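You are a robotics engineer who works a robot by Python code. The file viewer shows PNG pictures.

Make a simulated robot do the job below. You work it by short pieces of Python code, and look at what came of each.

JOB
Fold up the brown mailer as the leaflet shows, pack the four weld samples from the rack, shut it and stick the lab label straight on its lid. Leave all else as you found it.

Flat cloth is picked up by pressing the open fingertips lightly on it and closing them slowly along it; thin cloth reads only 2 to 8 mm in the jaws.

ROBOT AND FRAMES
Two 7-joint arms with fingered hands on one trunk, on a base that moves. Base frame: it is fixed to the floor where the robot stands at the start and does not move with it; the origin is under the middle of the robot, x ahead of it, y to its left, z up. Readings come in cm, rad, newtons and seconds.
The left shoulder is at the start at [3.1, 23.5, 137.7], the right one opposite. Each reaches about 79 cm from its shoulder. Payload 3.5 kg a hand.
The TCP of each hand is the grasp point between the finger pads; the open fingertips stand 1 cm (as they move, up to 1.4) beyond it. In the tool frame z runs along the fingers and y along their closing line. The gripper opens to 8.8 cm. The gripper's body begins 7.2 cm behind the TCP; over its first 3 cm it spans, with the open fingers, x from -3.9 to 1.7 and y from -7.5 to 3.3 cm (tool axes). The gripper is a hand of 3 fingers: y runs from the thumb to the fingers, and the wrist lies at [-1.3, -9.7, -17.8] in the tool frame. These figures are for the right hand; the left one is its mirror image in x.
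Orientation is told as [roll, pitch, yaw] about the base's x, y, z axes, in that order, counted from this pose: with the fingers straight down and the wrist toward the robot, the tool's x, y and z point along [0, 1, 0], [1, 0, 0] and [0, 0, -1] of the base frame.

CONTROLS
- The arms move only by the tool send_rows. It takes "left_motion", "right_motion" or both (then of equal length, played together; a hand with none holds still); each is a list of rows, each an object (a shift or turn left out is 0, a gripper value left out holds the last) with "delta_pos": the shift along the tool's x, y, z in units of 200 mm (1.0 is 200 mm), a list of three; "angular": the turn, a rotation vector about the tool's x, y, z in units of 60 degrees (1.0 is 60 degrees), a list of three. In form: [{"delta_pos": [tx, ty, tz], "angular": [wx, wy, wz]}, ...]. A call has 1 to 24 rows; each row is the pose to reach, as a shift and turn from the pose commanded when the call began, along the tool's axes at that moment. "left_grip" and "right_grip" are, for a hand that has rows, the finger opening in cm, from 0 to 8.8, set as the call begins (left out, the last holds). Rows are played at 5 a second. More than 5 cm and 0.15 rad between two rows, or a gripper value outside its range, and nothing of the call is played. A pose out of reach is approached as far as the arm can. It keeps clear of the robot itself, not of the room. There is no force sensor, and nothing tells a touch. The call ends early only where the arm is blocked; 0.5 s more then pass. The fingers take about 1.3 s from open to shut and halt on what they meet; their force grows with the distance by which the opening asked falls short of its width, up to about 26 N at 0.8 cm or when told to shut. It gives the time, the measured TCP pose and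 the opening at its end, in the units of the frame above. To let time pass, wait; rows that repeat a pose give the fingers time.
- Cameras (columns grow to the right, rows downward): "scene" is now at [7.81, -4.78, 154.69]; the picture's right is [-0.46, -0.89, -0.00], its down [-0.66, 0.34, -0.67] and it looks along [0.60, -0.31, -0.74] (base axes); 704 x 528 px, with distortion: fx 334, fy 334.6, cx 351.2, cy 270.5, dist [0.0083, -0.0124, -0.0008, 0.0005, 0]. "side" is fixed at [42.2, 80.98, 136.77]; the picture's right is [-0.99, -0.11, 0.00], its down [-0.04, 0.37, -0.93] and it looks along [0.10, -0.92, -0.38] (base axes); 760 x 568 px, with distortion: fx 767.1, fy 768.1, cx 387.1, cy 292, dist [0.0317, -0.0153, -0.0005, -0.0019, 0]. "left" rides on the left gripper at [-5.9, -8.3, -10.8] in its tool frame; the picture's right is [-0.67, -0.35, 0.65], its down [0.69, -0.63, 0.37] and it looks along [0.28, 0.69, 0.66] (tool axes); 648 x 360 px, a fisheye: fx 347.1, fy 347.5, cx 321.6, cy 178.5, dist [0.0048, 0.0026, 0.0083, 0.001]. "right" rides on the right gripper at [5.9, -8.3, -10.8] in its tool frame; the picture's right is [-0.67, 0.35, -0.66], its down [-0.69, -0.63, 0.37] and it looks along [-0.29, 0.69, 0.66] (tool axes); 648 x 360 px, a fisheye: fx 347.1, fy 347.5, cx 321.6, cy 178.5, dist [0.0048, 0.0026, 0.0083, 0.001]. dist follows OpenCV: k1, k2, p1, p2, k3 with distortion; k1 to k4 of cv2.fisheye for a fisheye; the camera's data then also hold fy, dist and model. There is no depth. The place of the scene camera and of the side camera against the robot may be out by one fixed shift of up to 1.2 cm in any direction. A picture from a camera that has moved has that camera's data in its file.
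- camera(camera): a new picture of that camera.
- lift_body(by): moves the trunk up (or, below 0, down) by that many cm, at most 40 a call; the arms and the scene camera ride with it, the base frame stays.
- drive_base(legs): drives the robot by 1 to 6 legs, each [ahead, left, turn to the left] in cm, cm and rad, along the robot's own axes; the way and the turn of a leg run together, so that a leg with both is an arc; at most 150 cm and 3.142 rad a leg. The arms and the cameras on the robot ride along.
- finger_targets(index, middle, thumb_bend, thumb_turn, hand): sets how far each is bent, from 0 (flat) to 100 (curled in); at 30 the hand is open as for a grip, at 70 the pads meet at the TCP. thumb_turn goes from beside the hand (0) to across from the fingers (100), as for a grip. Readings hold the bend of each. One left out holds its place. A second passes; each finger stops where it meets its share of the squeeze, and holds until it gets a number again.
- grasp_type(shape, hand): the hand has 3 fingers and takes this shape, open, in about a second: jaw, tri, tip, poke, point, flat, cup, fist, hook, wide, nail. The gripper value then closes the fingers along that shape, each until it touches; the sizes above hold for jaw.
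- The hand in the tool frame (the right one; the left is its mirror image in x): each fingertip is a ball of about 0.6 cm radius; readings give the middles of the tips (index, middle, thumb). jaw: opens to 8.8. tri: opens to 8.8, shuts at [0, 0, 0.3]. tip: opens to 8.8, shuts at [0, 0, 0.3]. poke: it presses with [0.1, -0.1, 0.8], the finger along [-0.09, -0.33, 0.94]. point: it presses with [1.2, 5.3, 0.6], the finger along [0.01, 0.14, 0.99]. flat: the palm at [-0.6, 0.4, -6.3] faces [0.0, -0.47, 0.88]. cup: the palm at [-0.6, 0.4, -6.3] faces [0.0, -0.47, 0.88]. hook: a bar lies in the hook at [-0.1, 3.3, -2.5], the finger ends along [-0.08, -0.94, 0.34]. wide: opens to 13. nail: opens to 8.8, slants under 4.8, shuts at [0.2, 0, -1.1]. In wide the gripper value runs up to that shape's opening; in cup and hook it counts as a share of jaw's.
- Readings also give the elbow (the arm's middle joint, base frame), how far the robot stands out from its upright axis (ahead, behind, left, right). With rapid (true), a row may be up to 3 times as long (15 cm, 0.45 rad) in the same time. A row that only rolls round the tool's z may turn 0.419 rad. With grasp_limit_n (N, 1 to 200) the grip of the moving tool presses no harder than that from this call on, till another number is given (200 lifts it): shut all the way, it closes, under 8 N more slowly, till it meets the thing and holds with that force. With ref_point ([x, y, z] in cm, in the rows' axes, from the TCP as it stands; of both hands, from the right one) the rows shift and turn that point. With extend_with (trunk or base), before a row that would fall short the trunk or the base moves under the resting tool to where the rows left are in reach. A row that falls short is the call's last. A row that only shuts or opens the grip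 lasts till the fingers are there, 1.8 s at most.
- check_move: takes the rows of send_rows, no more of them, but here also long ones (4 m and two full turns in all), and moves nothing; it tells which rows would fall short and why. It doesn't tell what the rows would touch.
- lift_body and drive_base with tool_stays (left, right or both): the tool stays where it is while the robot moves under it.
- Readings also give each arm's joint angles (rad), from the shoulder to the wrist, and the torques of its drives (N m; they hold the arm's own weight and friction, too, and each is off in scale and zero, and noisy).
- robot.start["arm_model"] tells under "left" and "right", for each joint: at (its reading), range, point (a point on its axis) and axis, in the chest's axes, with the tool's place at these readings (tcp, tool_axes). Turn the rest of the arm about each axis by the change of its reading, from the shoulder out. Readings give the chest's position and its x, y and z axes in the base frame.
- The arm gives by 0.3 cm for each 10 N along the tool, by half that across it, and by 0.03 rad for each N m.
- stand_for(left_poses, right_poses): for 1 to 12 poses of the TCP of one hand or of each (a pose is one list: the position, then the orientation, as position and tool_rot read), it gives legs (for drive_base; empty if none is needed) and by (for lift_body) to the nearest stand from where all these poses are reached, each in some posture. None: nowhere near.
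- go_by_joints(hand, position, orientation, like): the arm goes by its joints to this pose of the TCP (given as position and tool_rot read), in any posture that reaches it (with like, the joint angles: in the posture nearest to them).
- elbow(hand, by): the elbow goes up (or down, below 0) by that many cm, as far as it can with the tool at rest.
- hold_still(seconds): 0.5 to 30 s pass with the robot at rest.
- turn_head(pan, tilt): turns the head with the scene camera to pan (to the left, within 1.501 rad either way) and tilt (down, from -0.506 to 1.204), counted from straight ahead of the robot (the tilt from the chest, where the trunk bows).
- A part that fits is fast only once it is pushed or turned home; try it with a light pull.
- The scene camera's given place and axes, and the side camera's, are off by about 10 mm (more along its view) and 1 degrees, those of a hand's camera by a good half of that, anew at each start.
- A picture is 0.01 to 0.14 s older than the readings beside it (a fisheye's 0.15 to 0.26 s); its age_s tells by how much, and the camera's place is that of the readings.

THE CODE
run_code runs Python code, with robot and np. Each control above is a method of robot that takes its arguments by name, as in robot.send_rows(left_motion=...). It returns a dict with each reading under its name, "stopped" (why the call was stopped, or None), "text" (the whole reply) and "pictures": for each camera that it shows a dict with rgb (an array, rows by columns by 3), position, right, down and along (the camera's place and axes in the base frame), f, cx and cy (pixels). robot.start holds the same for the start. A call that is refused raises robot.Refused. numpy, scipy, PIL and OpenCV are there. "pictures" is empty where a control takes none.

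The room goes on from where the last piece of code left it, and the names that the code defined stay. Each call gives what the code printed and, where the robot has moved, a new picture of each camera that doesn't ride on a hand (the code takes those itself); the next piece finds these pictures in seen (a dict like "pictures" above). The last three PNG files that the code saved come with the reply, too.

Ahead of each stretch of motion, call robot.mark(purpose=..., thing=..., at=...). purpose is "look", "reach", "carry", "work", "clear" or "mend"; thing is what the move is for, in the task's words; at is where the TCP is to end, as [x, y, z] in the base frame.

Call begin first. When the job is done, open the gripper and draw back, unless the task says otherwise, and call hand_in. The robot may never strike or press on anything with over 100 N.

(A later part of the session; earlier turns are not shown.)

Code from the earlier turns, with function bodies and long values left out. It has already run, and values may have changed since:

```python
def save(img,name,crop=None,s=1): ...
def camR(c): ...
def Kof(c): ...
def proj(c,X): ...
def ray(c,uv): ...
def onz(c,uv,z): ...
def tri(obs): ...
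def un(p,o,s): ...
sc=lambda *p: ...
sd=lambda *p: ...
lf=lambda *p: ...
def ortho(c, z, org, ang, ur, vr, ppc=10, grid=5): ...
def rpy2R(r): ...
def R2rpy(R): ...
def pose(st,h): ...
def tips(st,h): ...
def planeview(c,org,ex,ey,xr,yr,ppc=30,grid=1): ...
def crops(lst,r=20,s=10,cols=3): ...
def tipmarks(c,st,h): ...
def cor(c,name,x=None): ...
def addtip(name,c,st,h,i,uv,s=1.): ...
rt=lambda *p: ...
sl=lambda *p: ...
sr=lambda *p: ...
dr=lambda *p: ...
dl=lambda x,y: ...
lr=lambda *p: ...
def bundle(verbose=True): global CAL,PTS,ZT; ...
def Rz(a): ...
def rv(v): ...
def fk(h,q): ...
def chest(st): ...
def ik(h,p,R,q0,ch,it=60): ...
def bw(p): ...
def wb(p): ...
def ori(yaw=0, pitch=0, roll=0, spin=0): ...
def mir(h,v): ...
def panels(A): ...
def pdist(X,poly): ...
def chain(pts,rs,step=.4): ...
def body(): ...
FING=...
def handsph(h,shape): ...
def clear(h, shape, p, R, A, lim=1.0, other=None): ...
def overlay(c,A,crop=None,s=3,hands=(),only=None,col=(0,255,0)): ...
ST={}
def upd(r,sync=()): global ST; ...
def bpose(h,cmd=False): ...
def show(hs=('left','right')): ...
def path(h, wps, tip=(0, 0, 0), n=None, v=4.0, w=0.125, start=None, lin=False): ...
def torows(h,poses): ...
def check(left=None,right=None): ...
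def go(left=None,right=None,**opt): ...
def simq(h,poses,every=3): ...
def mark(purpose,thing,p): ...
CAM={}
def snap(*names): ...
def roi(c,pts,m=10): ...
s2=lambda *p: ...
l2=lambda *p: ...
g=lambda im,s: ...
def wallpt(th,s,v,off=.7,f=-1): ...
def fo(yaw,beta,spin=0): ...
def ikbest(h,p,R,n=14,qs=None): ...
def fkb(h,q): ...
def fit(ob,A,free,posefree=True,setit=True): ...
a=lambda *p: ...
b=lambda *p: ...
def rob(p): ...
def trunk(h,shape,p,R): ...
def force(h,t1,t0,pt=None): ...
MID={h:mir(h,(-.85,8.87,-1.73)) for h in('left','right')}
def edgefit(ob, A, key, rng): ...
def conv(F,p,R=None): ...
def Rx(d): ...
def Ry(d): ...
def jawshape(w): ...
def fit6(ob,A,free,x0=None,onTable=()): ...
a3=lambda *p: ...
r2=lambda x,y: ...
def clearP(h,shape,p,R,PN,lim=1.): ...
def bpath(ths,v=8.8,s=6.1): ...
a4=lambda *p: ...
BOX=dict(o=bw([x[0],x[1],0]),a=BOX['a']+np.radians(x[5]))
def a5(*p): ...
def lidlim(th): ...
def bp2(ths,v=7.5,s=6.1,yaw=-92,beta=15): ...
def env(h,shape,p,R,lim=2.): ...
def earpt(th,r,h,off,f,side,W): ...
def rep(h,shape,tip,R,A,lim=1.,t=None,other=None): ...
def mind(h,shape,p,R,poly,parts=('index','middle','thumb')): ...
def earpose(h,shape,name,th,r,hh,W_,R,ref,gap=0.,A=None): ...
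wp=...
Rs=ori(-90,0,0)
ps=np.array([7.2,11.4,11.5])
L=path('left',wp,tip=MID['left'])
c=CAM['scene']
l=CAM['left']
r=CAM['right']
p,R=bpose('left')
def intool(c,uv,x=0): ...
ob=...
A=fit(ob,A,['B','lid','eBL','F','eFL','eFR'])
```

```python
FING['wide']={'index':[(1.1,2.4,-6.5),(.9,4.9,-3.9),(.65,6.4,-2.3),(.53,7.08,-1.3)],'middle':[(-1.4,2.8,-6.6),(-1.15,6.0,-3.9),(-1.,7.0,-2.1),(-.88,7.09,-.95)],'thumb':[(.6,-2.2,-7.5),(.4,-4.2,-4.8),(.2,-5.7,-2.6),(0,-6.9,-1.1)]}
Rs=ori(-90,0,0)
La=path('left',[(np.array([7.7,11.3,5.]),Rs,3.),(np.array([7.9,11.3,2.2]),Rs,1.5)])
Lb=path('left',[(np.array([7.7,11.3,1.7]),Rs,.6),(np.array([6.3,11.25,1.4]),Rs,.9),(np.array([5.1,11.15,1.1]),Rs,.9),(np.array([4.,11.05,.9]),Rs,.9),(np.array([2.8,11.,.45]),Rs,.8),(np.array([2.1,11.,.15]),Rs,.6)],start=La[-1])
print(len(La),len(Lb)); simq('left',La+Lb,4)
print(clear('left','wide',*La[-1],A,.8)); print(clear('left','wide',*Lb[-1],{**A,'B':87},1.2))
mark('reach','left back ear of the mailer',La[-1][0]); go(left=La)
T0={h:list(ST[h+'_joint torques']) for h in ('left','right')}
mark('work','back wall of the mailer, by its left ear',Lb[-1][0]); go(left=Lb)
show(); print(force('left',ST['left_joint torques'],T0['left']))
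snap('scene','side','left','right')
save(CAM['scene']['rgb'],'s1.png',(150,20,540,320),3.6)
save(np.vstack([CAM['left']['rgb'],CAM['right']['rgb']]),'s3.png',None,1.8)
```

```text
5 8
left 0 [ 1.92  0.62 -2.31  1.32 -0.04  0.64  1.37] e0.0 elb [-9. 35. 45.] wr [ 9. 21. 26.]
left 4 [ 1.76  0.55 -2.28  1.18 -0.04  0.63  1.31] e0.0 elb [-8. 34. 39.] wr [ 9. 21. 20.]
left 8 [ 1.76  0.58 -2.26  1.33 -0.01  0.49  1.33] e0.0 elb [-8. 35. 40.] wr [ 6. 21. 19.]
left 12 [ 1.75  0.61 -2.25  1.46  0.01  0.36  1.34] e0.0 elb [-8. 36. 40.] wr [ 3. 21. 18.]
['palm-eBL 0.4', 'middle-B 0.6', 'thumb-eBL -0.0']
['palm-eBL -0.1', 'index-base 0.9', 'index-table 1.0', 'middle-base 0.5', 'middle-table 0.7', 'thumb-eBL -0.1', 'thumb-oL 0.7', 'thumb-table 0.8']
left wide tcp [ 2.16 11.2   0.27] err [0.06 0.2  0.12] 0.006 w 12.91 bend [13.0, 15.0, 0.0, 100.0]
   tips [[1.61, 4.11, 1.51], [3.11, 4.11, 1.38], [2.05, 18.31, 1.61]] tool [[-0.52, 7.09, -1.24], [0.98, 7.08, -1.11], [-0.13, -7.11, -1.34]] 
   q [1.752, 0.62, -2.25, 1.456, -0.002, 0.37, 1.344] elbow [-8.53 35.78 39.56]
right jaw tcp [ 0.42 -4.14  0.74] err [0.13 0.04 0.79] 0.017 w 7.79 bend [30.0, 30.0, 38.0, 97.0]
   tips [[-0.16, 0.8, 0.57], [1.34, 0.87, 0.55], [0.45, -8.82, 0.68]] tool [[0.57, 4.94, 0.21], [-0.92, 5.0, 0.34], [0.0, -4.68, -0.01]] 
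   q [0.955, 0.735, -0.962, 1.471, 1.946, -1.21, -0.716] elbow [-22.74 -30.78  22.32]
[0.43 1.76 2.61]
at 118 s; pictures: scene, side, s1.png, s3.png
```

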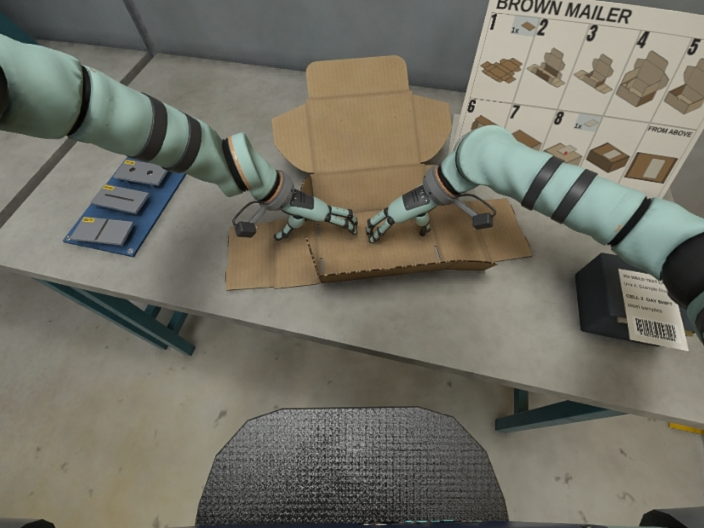

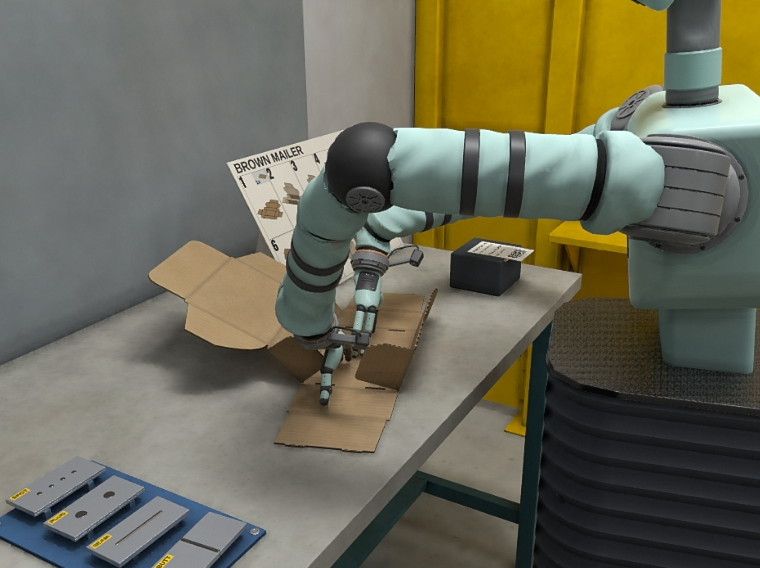

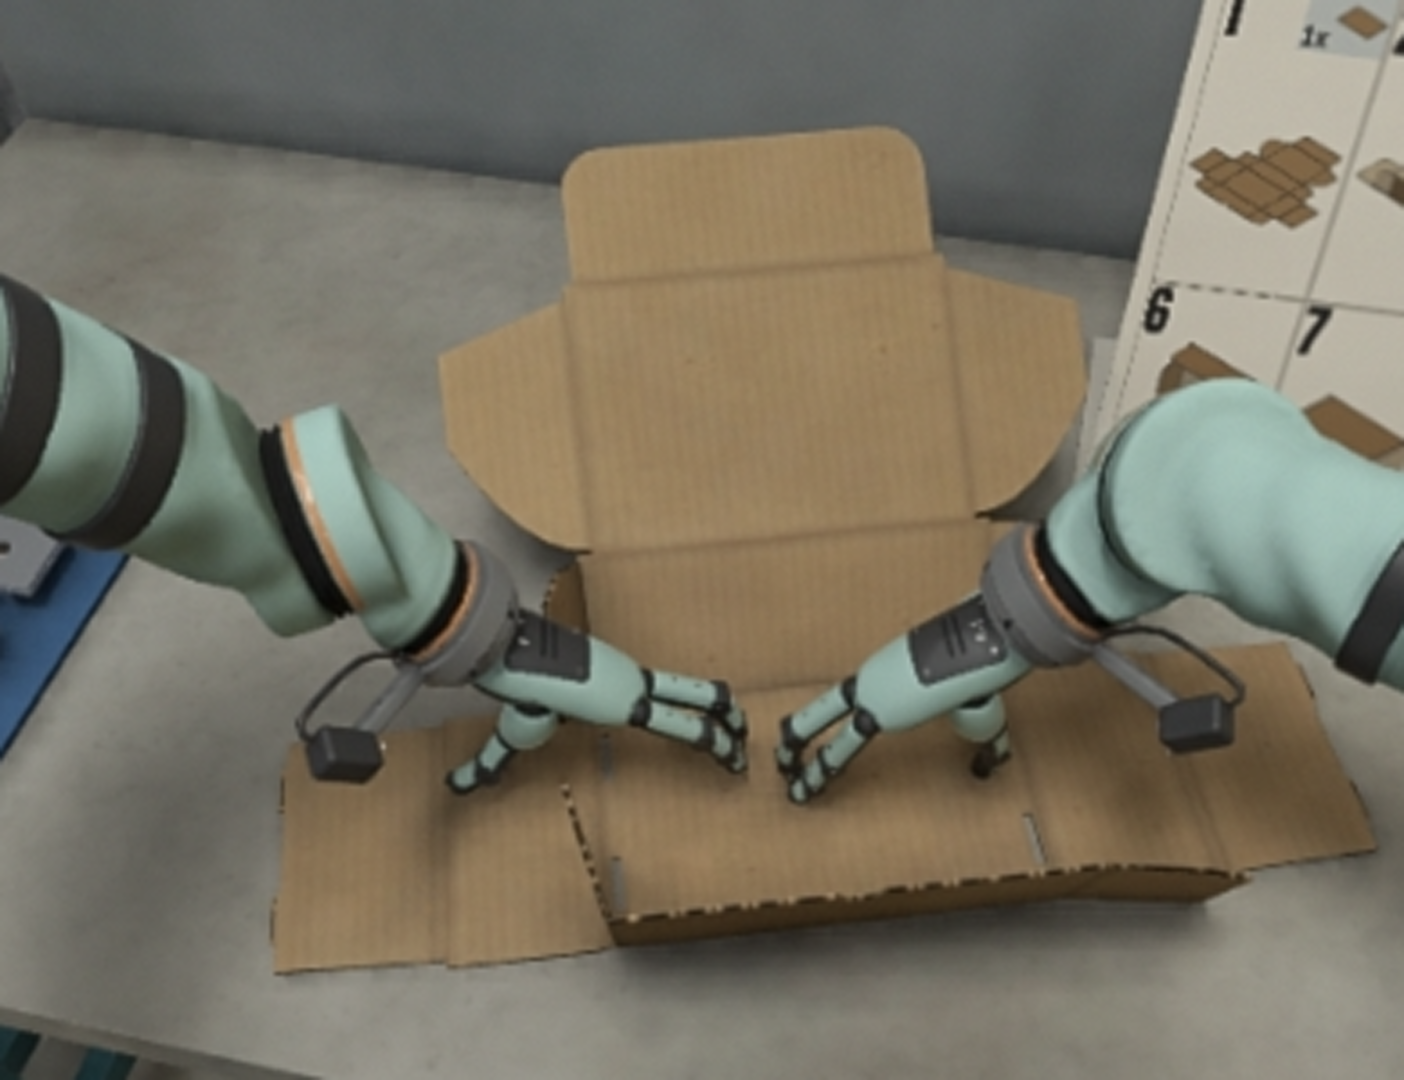

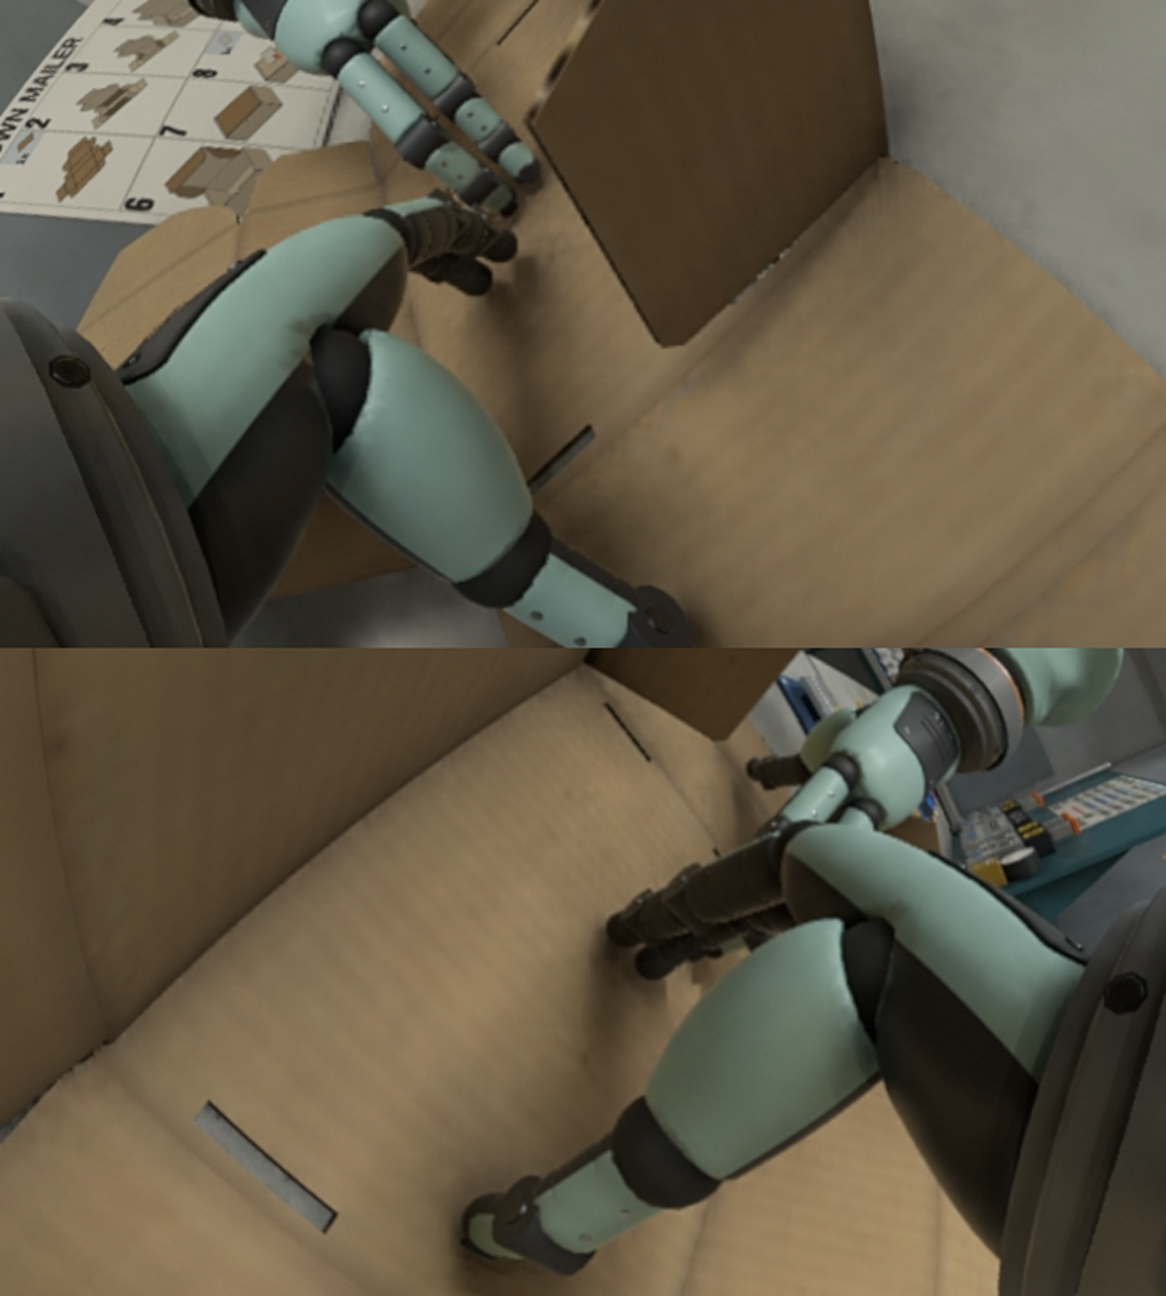

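```python
c=CAM['scene']; l=CAM['left']; r=CAM['right']; s=CAM['side']
def inplane(c,uv,o,ex,ey):
    C=wb(np.array(c['position'])); d=ray(c,uv); d=d[1] if isinstance(d,tuple) else np.ravel(d); d=wb(np.array(c['position'])+d)-C
    x=np.linalg.solve(np.c_[ex,ey,-d],C-o); return x[:2]
def earframe(name,A):
    P=panels(A)[name]; ex=(P[1]-P[0])/np.linalg.norm(P[1]-P[0]); ey=(P[4]-P[0])/np.linalg.norm(P[4]-P[0]); return P[0]-.3*ey,ex,ey
o,ex,ey=earframe('eFL',A)
for uv in [(660,345),(683,346),(528,123),(540,104),(880,160),(575,40),(600,0)]: print(uv,inplane(l,l2(*uv),o,ex,ey).round(2))
im=planeview(s,bw(o),Rz(BOX['a'])@ex,Rz(BOX['a'])@ey,(-1,9),(-1,9),60,1)
o2,ex2,ey2=earframe('eBL',A)
im2=planeview(s,bw(o2),Rz(BOX['a'])@ex2,Rz(BOX['a'])@ey2,(-1,9),(-1,9),60,1)
save(np.hstack([im,im2]),'s1.png')
save(overlay(s,A,(250,310,440,420),7,only=['eFL','eBL','F']),'s2.png')
```

```text
(660, 345) [7.2  0.73]
(683, 346) [6.81 0.21]
(528, 123) [7.19 6.02]
(540, 104) [6.92 6.13]
(880, 160) [0.61 0.18]
(575, 40) [6.08 6.58]
(600, 0) [5.52 6.84]
at 118 s; pictures: s1.png, s2.png
```

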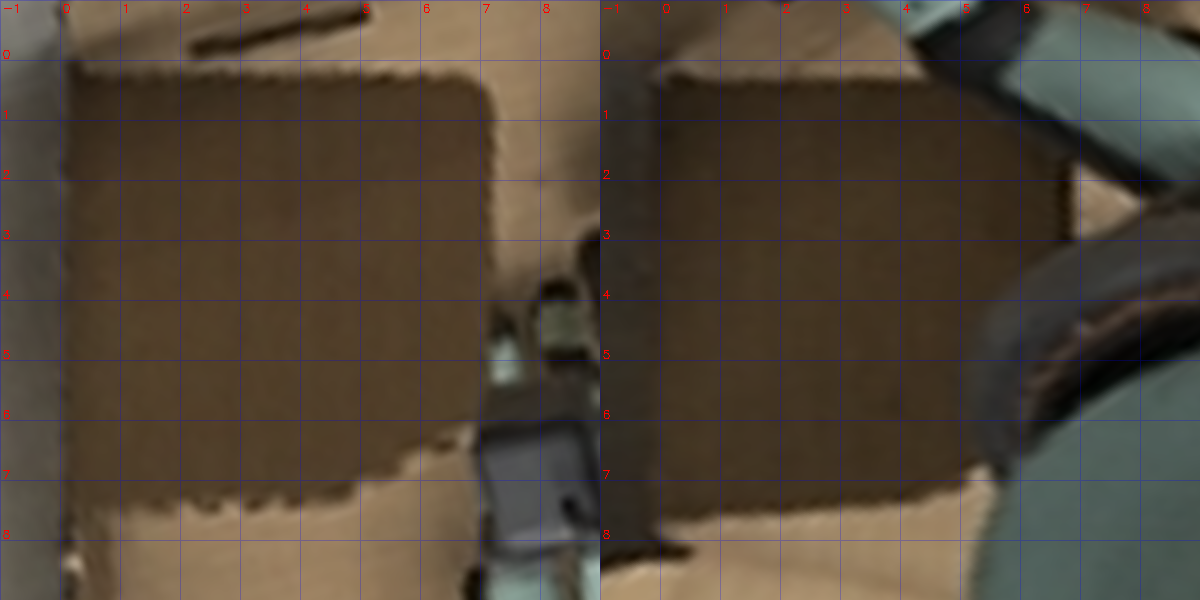

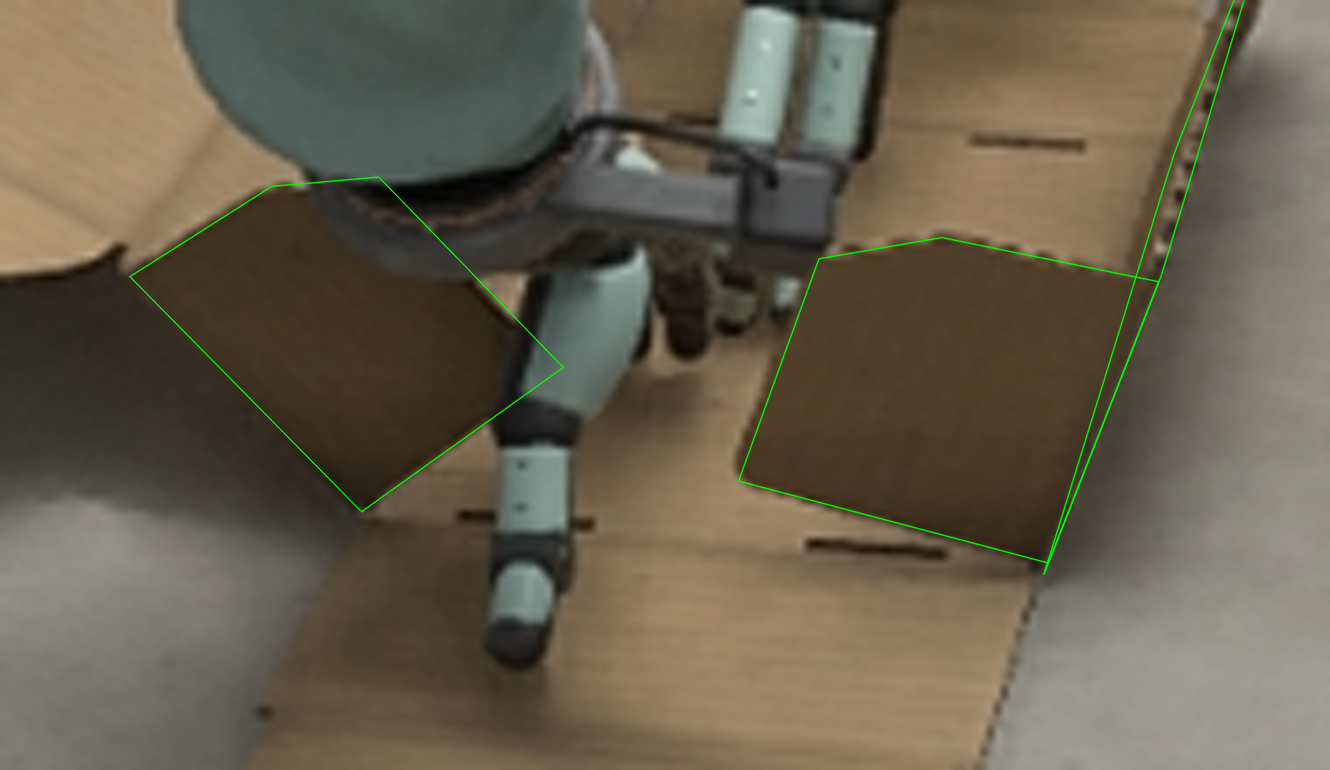

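```python
La=path('left',[(np.array([3.,11.1,1.3]),Rs,1.5),(np.array([5.,11.4,2.5]),Rs,2.),(np.array([7.2,12.1,2.8]),Rs,2.),(np.array([7.5,12.3,2.2]),Rs,.8),(np.array([7.3,12.3,1.35]),Rs,.5)])
print(len(La))
mark('mend','back wall of the mailer, by its left ear',La[-1][0]); go(left=La)
show(['left']); print(force('left',ST['left_joint torques'],T0['left']))
snap('scene','side','left','right')
save(CAM['scene']['rgb'],'s1.png',(150,20,540,320),3.6)
save(np.vstack([overlay(CAM['left'],A,None,1.8,only=['eBL']),overlay(CAM['right'],A,None,1.8,only=['eBL'])]),'s3.png')
```

```text
6
left wide tcp [ 7.49 12.45  1.51] err [0.19 0.15 0.16] 0.007 w 12.91 bend [13.0, 15.0, 0.0, 100.0]
   tips [[6.92, 5.36, 2.75], [8.42, 5.36, 2.62], [7.39, 19.56, 2.85]] tool [[-0.52, 7.09, -1.24], [0.98, 7.08, -1.11], [-0.13, -7.11, -1.34]] 
   q [1.737, 0.583, -2.264, 1.213, -0.058, 0.611, 1.292] elbow [-8.21 34.67 38.99]
[0.16 0.45 1.07]
at 120 s; pictures: scene, side, s1.png, s3.png
```

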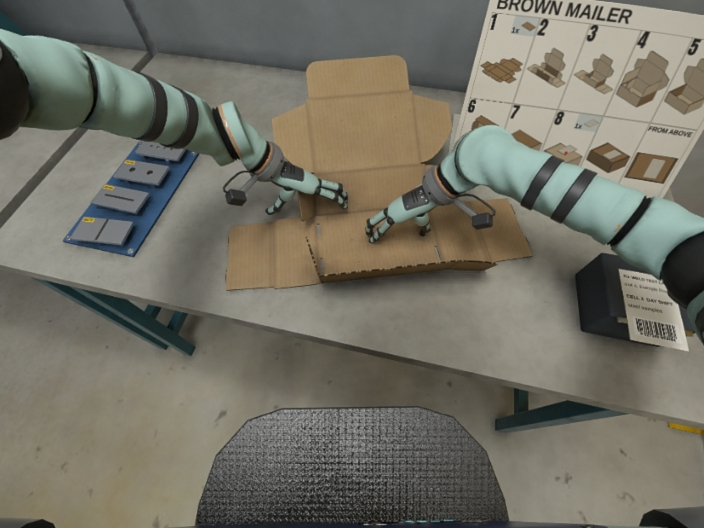

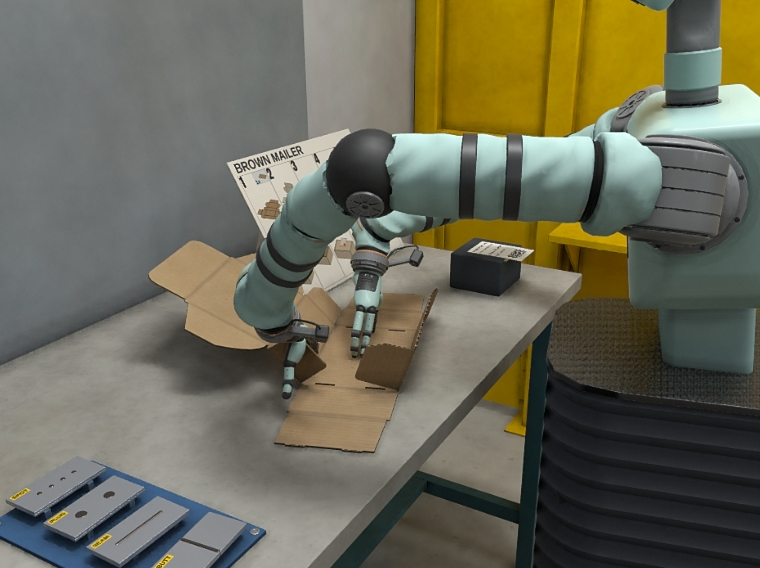

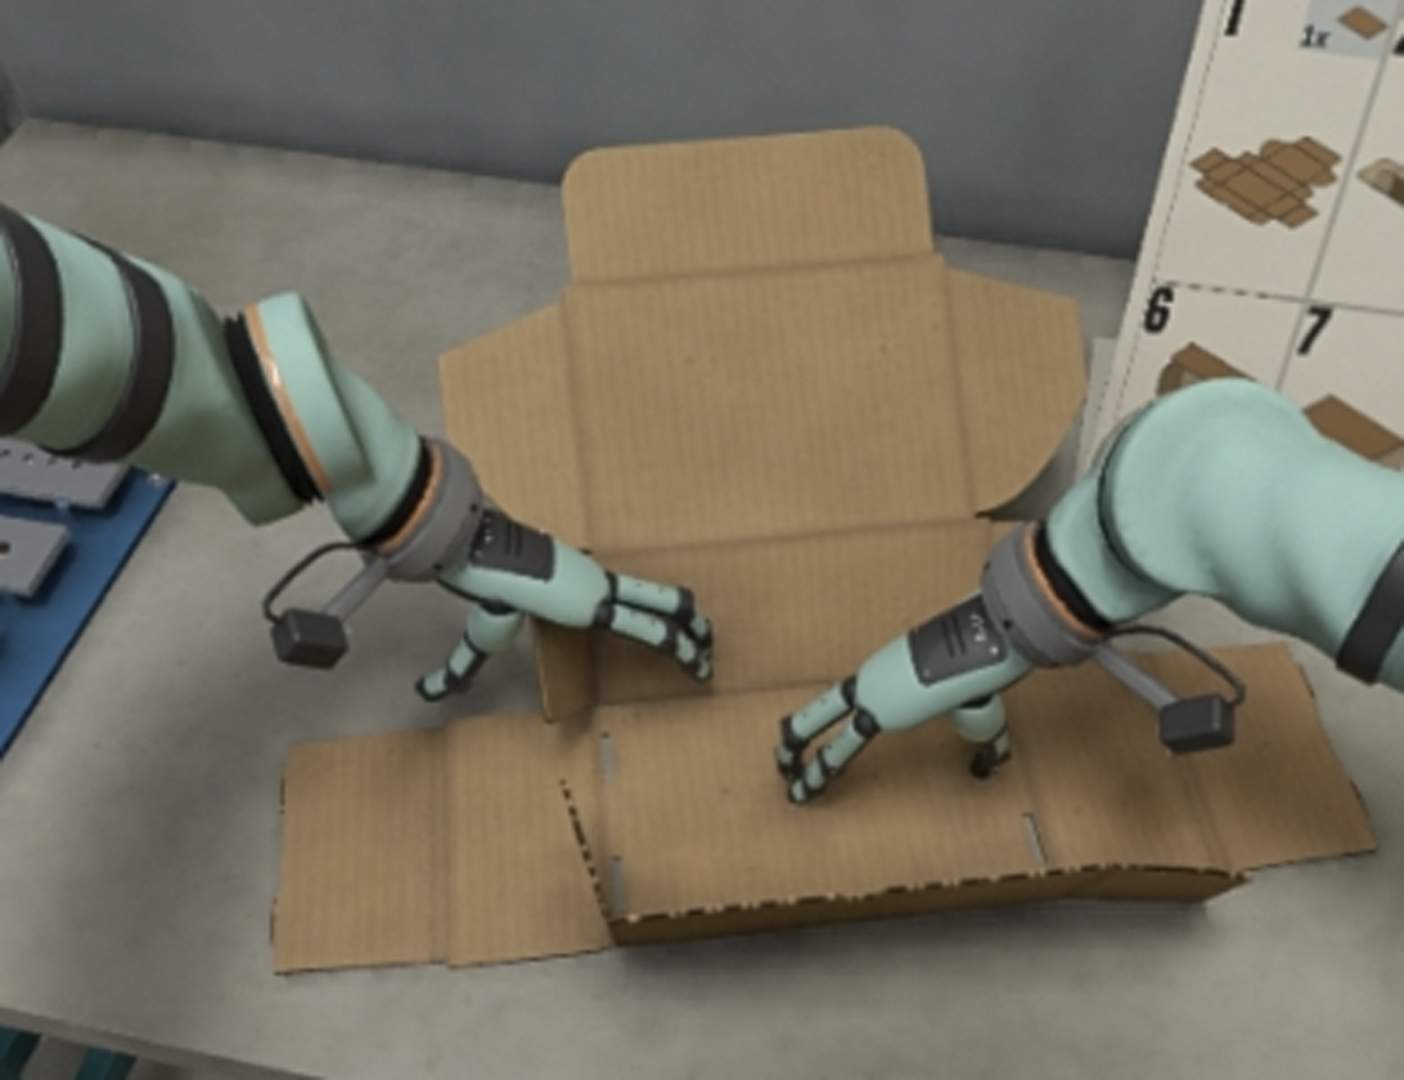

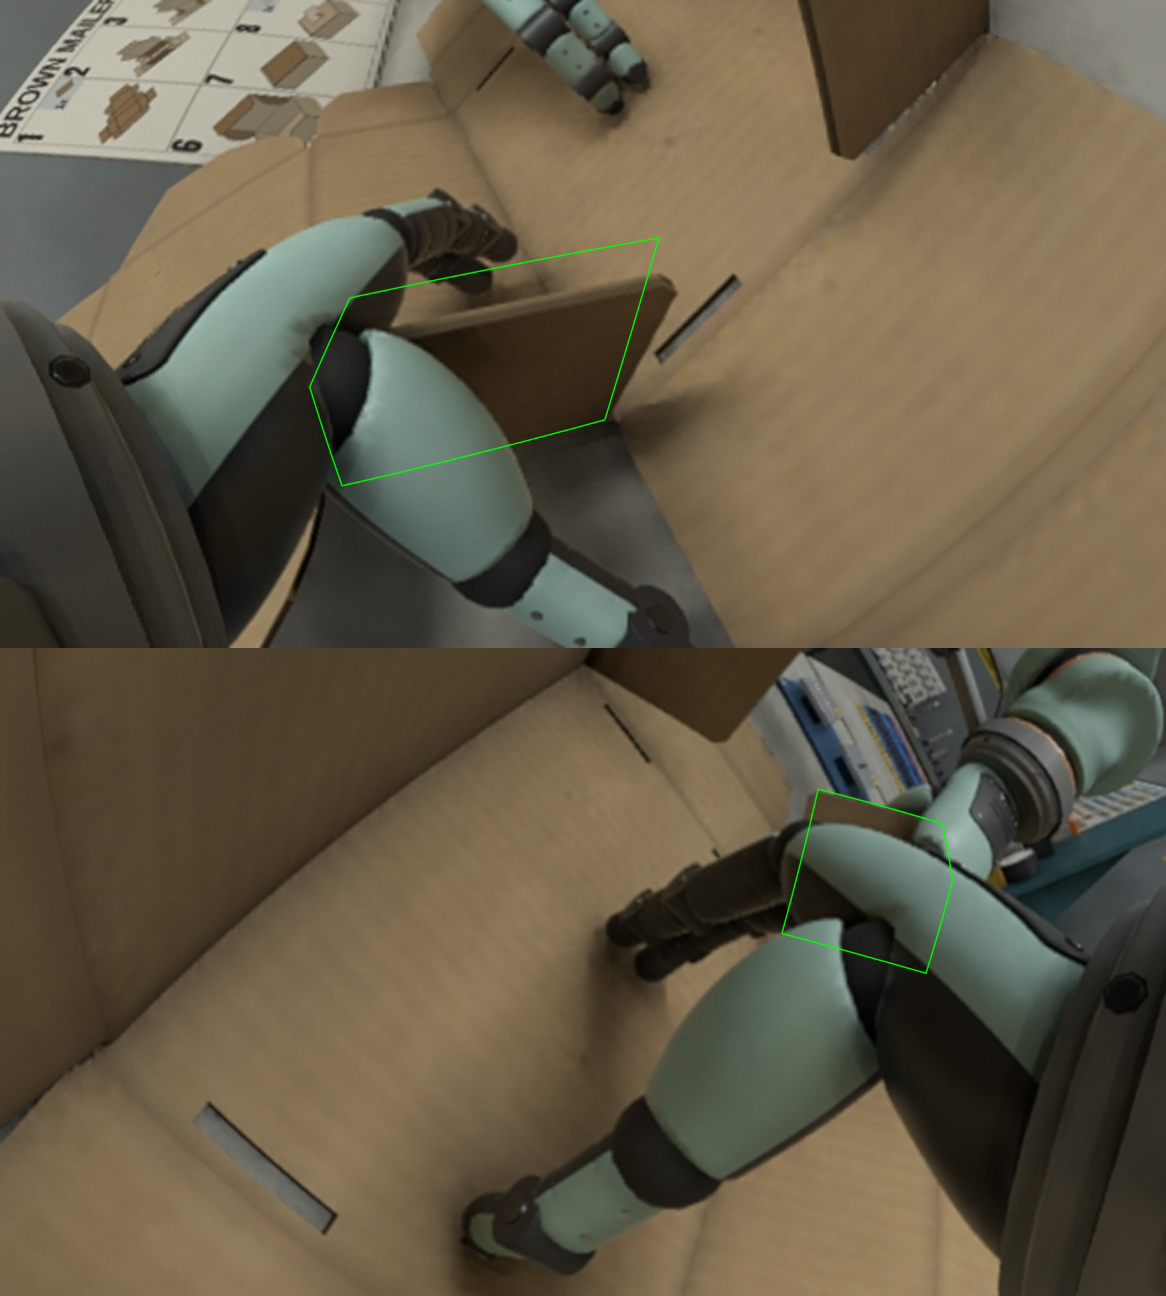

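```python
La=path('left',[(np.array([6.9,11.8,.75]),Rs,.5),(np.array([5.8,11.4,.45]),Rs,.6)])
print(len(La))
mark('work','back wall of the mailer, by its left ear',La[-1][0]); go(left=La)
show(['left']); print(force('left',ST['left_joint torques'],T0['left']))
snap('scene','side','left','right')
save(CAM['scene']['rgb'],'s1.png',(150,20,540,320),3.6)
save(np.vstack([overlay(CAM['left'],A,None,1.8,only=['eBL']),overlay(CAM['right'],A,None,1.8,only=['eBL'])]),'s3.png')
```

```text
4
left wide tcp [ 5.97 11.5   0.77] err [0.17 0.1  0.32] 0.008 w 12.96 bend [13.0, 15.0, 0.0, 100.0]
   tips [[5.42, 4.41, 2.02], [6.92, 4.42, 1.9], [5.98, 18.59, 2.02]] tool [[-0.52, 7.09, -1.24], [0.98, 7.08, -1.11], [0.0, -7.09, -1.26]] 
   q [1.737, 0.579, -2.255, 1.271, -0.038, 0.536, 1.312] elbow [-8.23 34.71 39.23]
[-0.39  1.95 10.08]
at 121 s; pictures: scene, side, s1.png, s3.png
```

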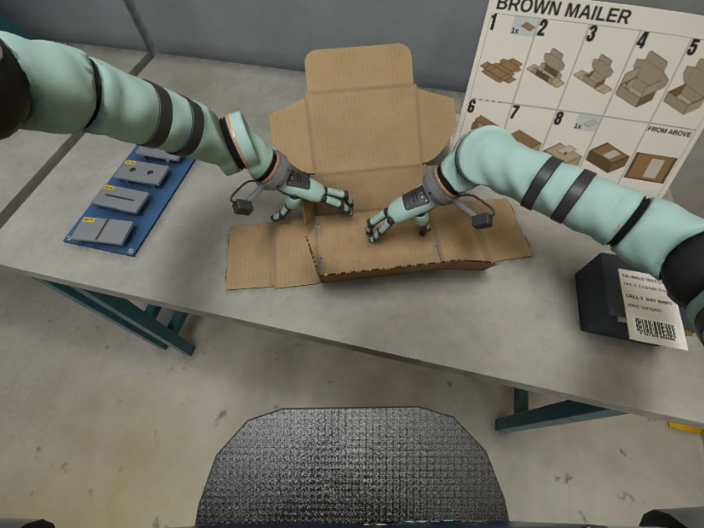

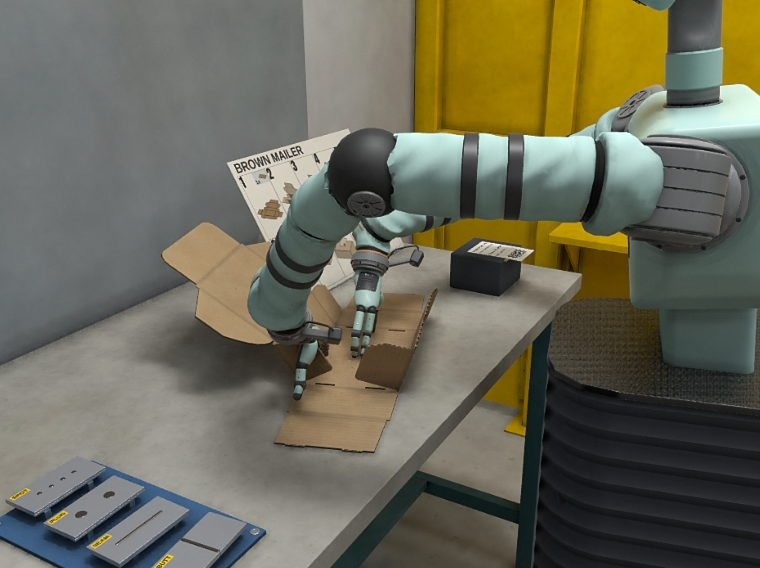

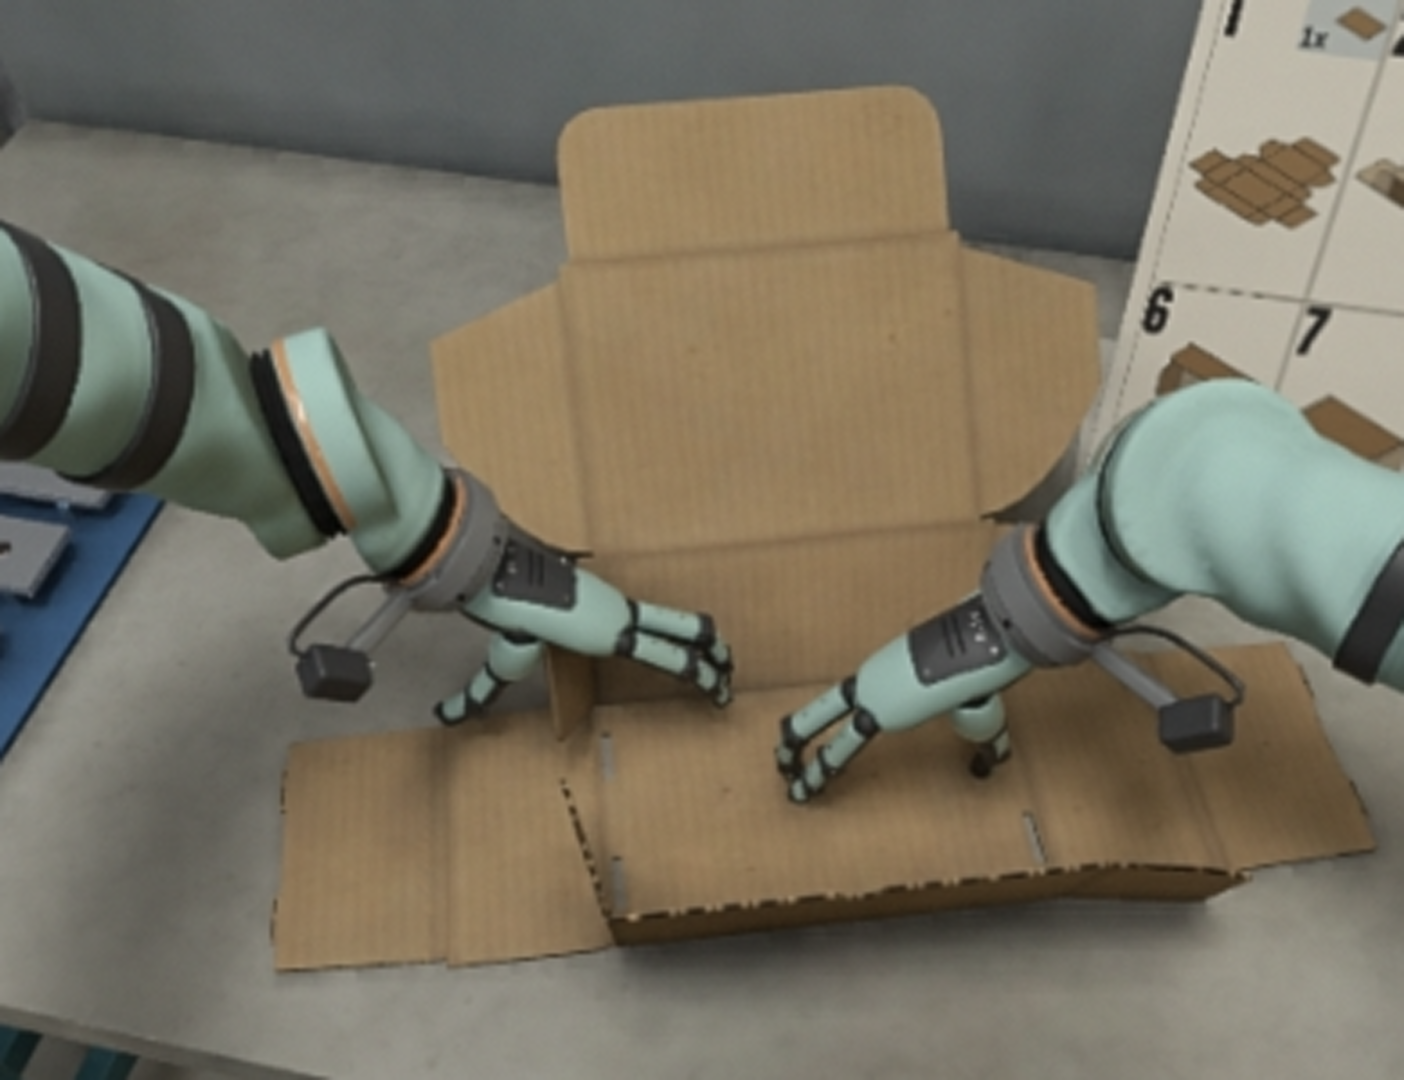

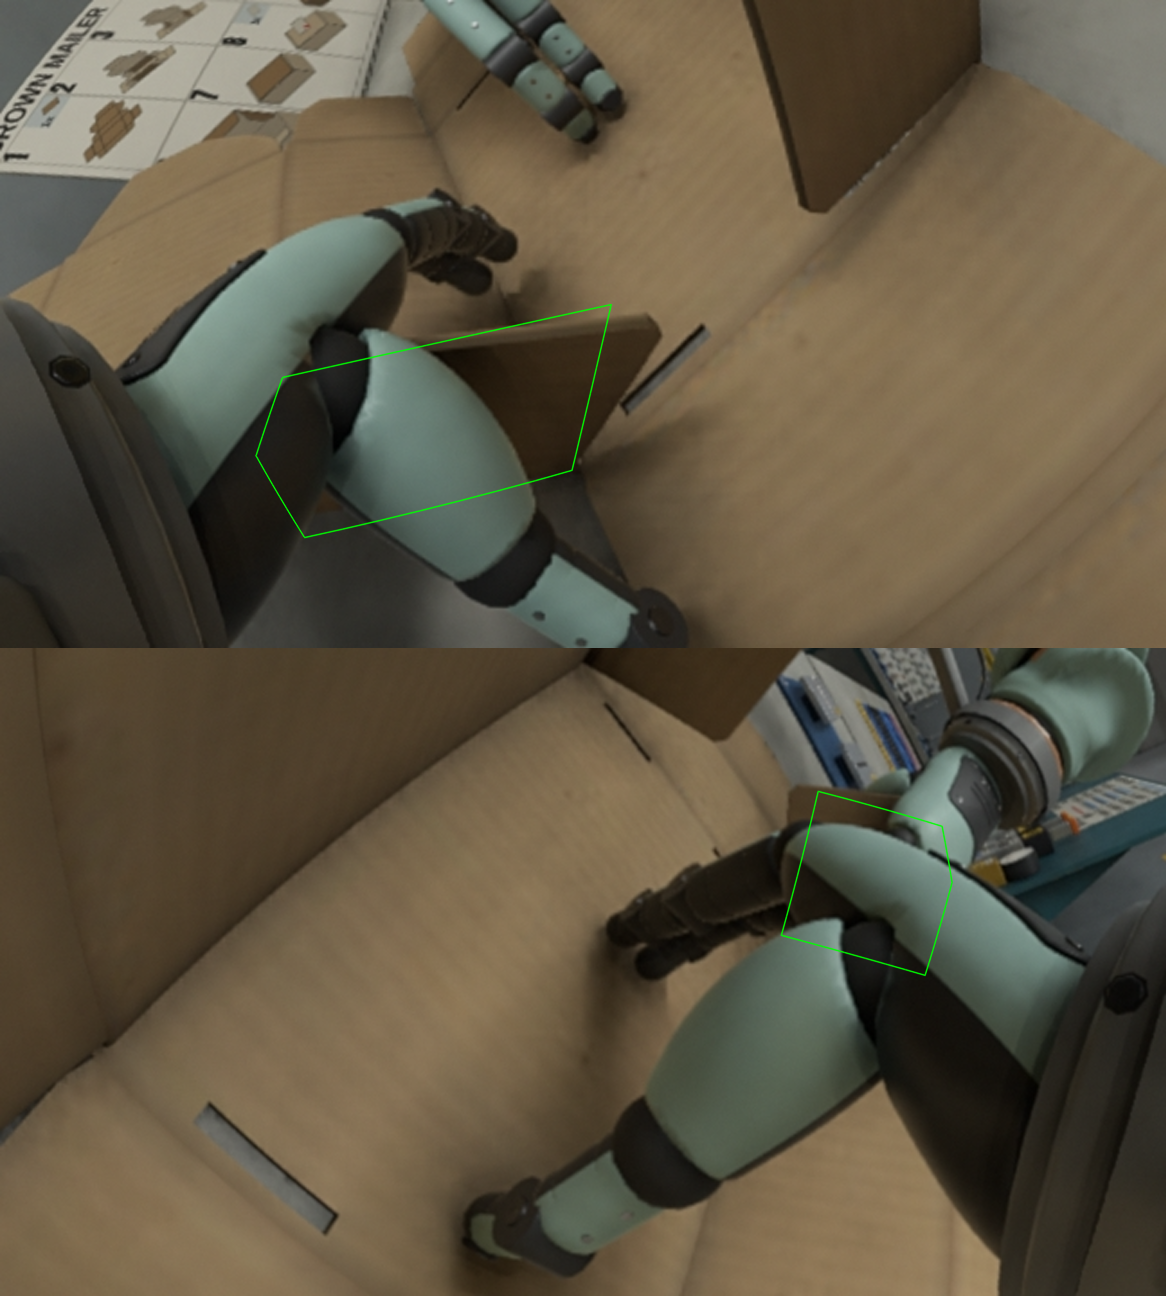

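```python
Lb=path('left',[(np.array([4.9,11.3,.35]),Rs,.9),(np.array([3.6,11.15,.1]),Rs,.9),(np.array([2.3,11.05,-.35]),Rs,.8),(np.array([1.4,11.,-.85]),Rs,.6)])
print(len(Lb))
mark('work','back wall of the mailer, by its left ear',Lb[-1][0]); go(left=Lb)
show(['left']); print(force('left',ST['left_joint torques'],T0['left']))
snap('scene','side','left','right')
save(CAM['scene']['rgb'],'s1.png',(150,20,540,320),3.6)
save(np.vstack([CAM['left']['rgb'],CAM['right']['rgb']]),'s3.png',None,1.8)
```

```text
6
left wide tcp [ 1.54 11.13 -0.56] err [0.14 0.13 0.29] 0.016 w 12.97 bend [13.0, 15.0, 0.0, 100.0]
   tips [[1.0, 4.04, 0.7], [2.4, 3.91, 0.56], [1.53, 18.22, 0.67]] tool [[-0.52, 7.09, -1.24], [0.88, 7.22, -1.08], [0.0, -7.09, -1.26]] 
   q [1.733, 0.621, -2.239, 1.475, 0.003, 0.326, 1.34] elbow [-8.44 35.93 39.34]
[-0.57  1.75 10.28]
at 123 s; pictures: scene, side, s1.png, s3.png
```

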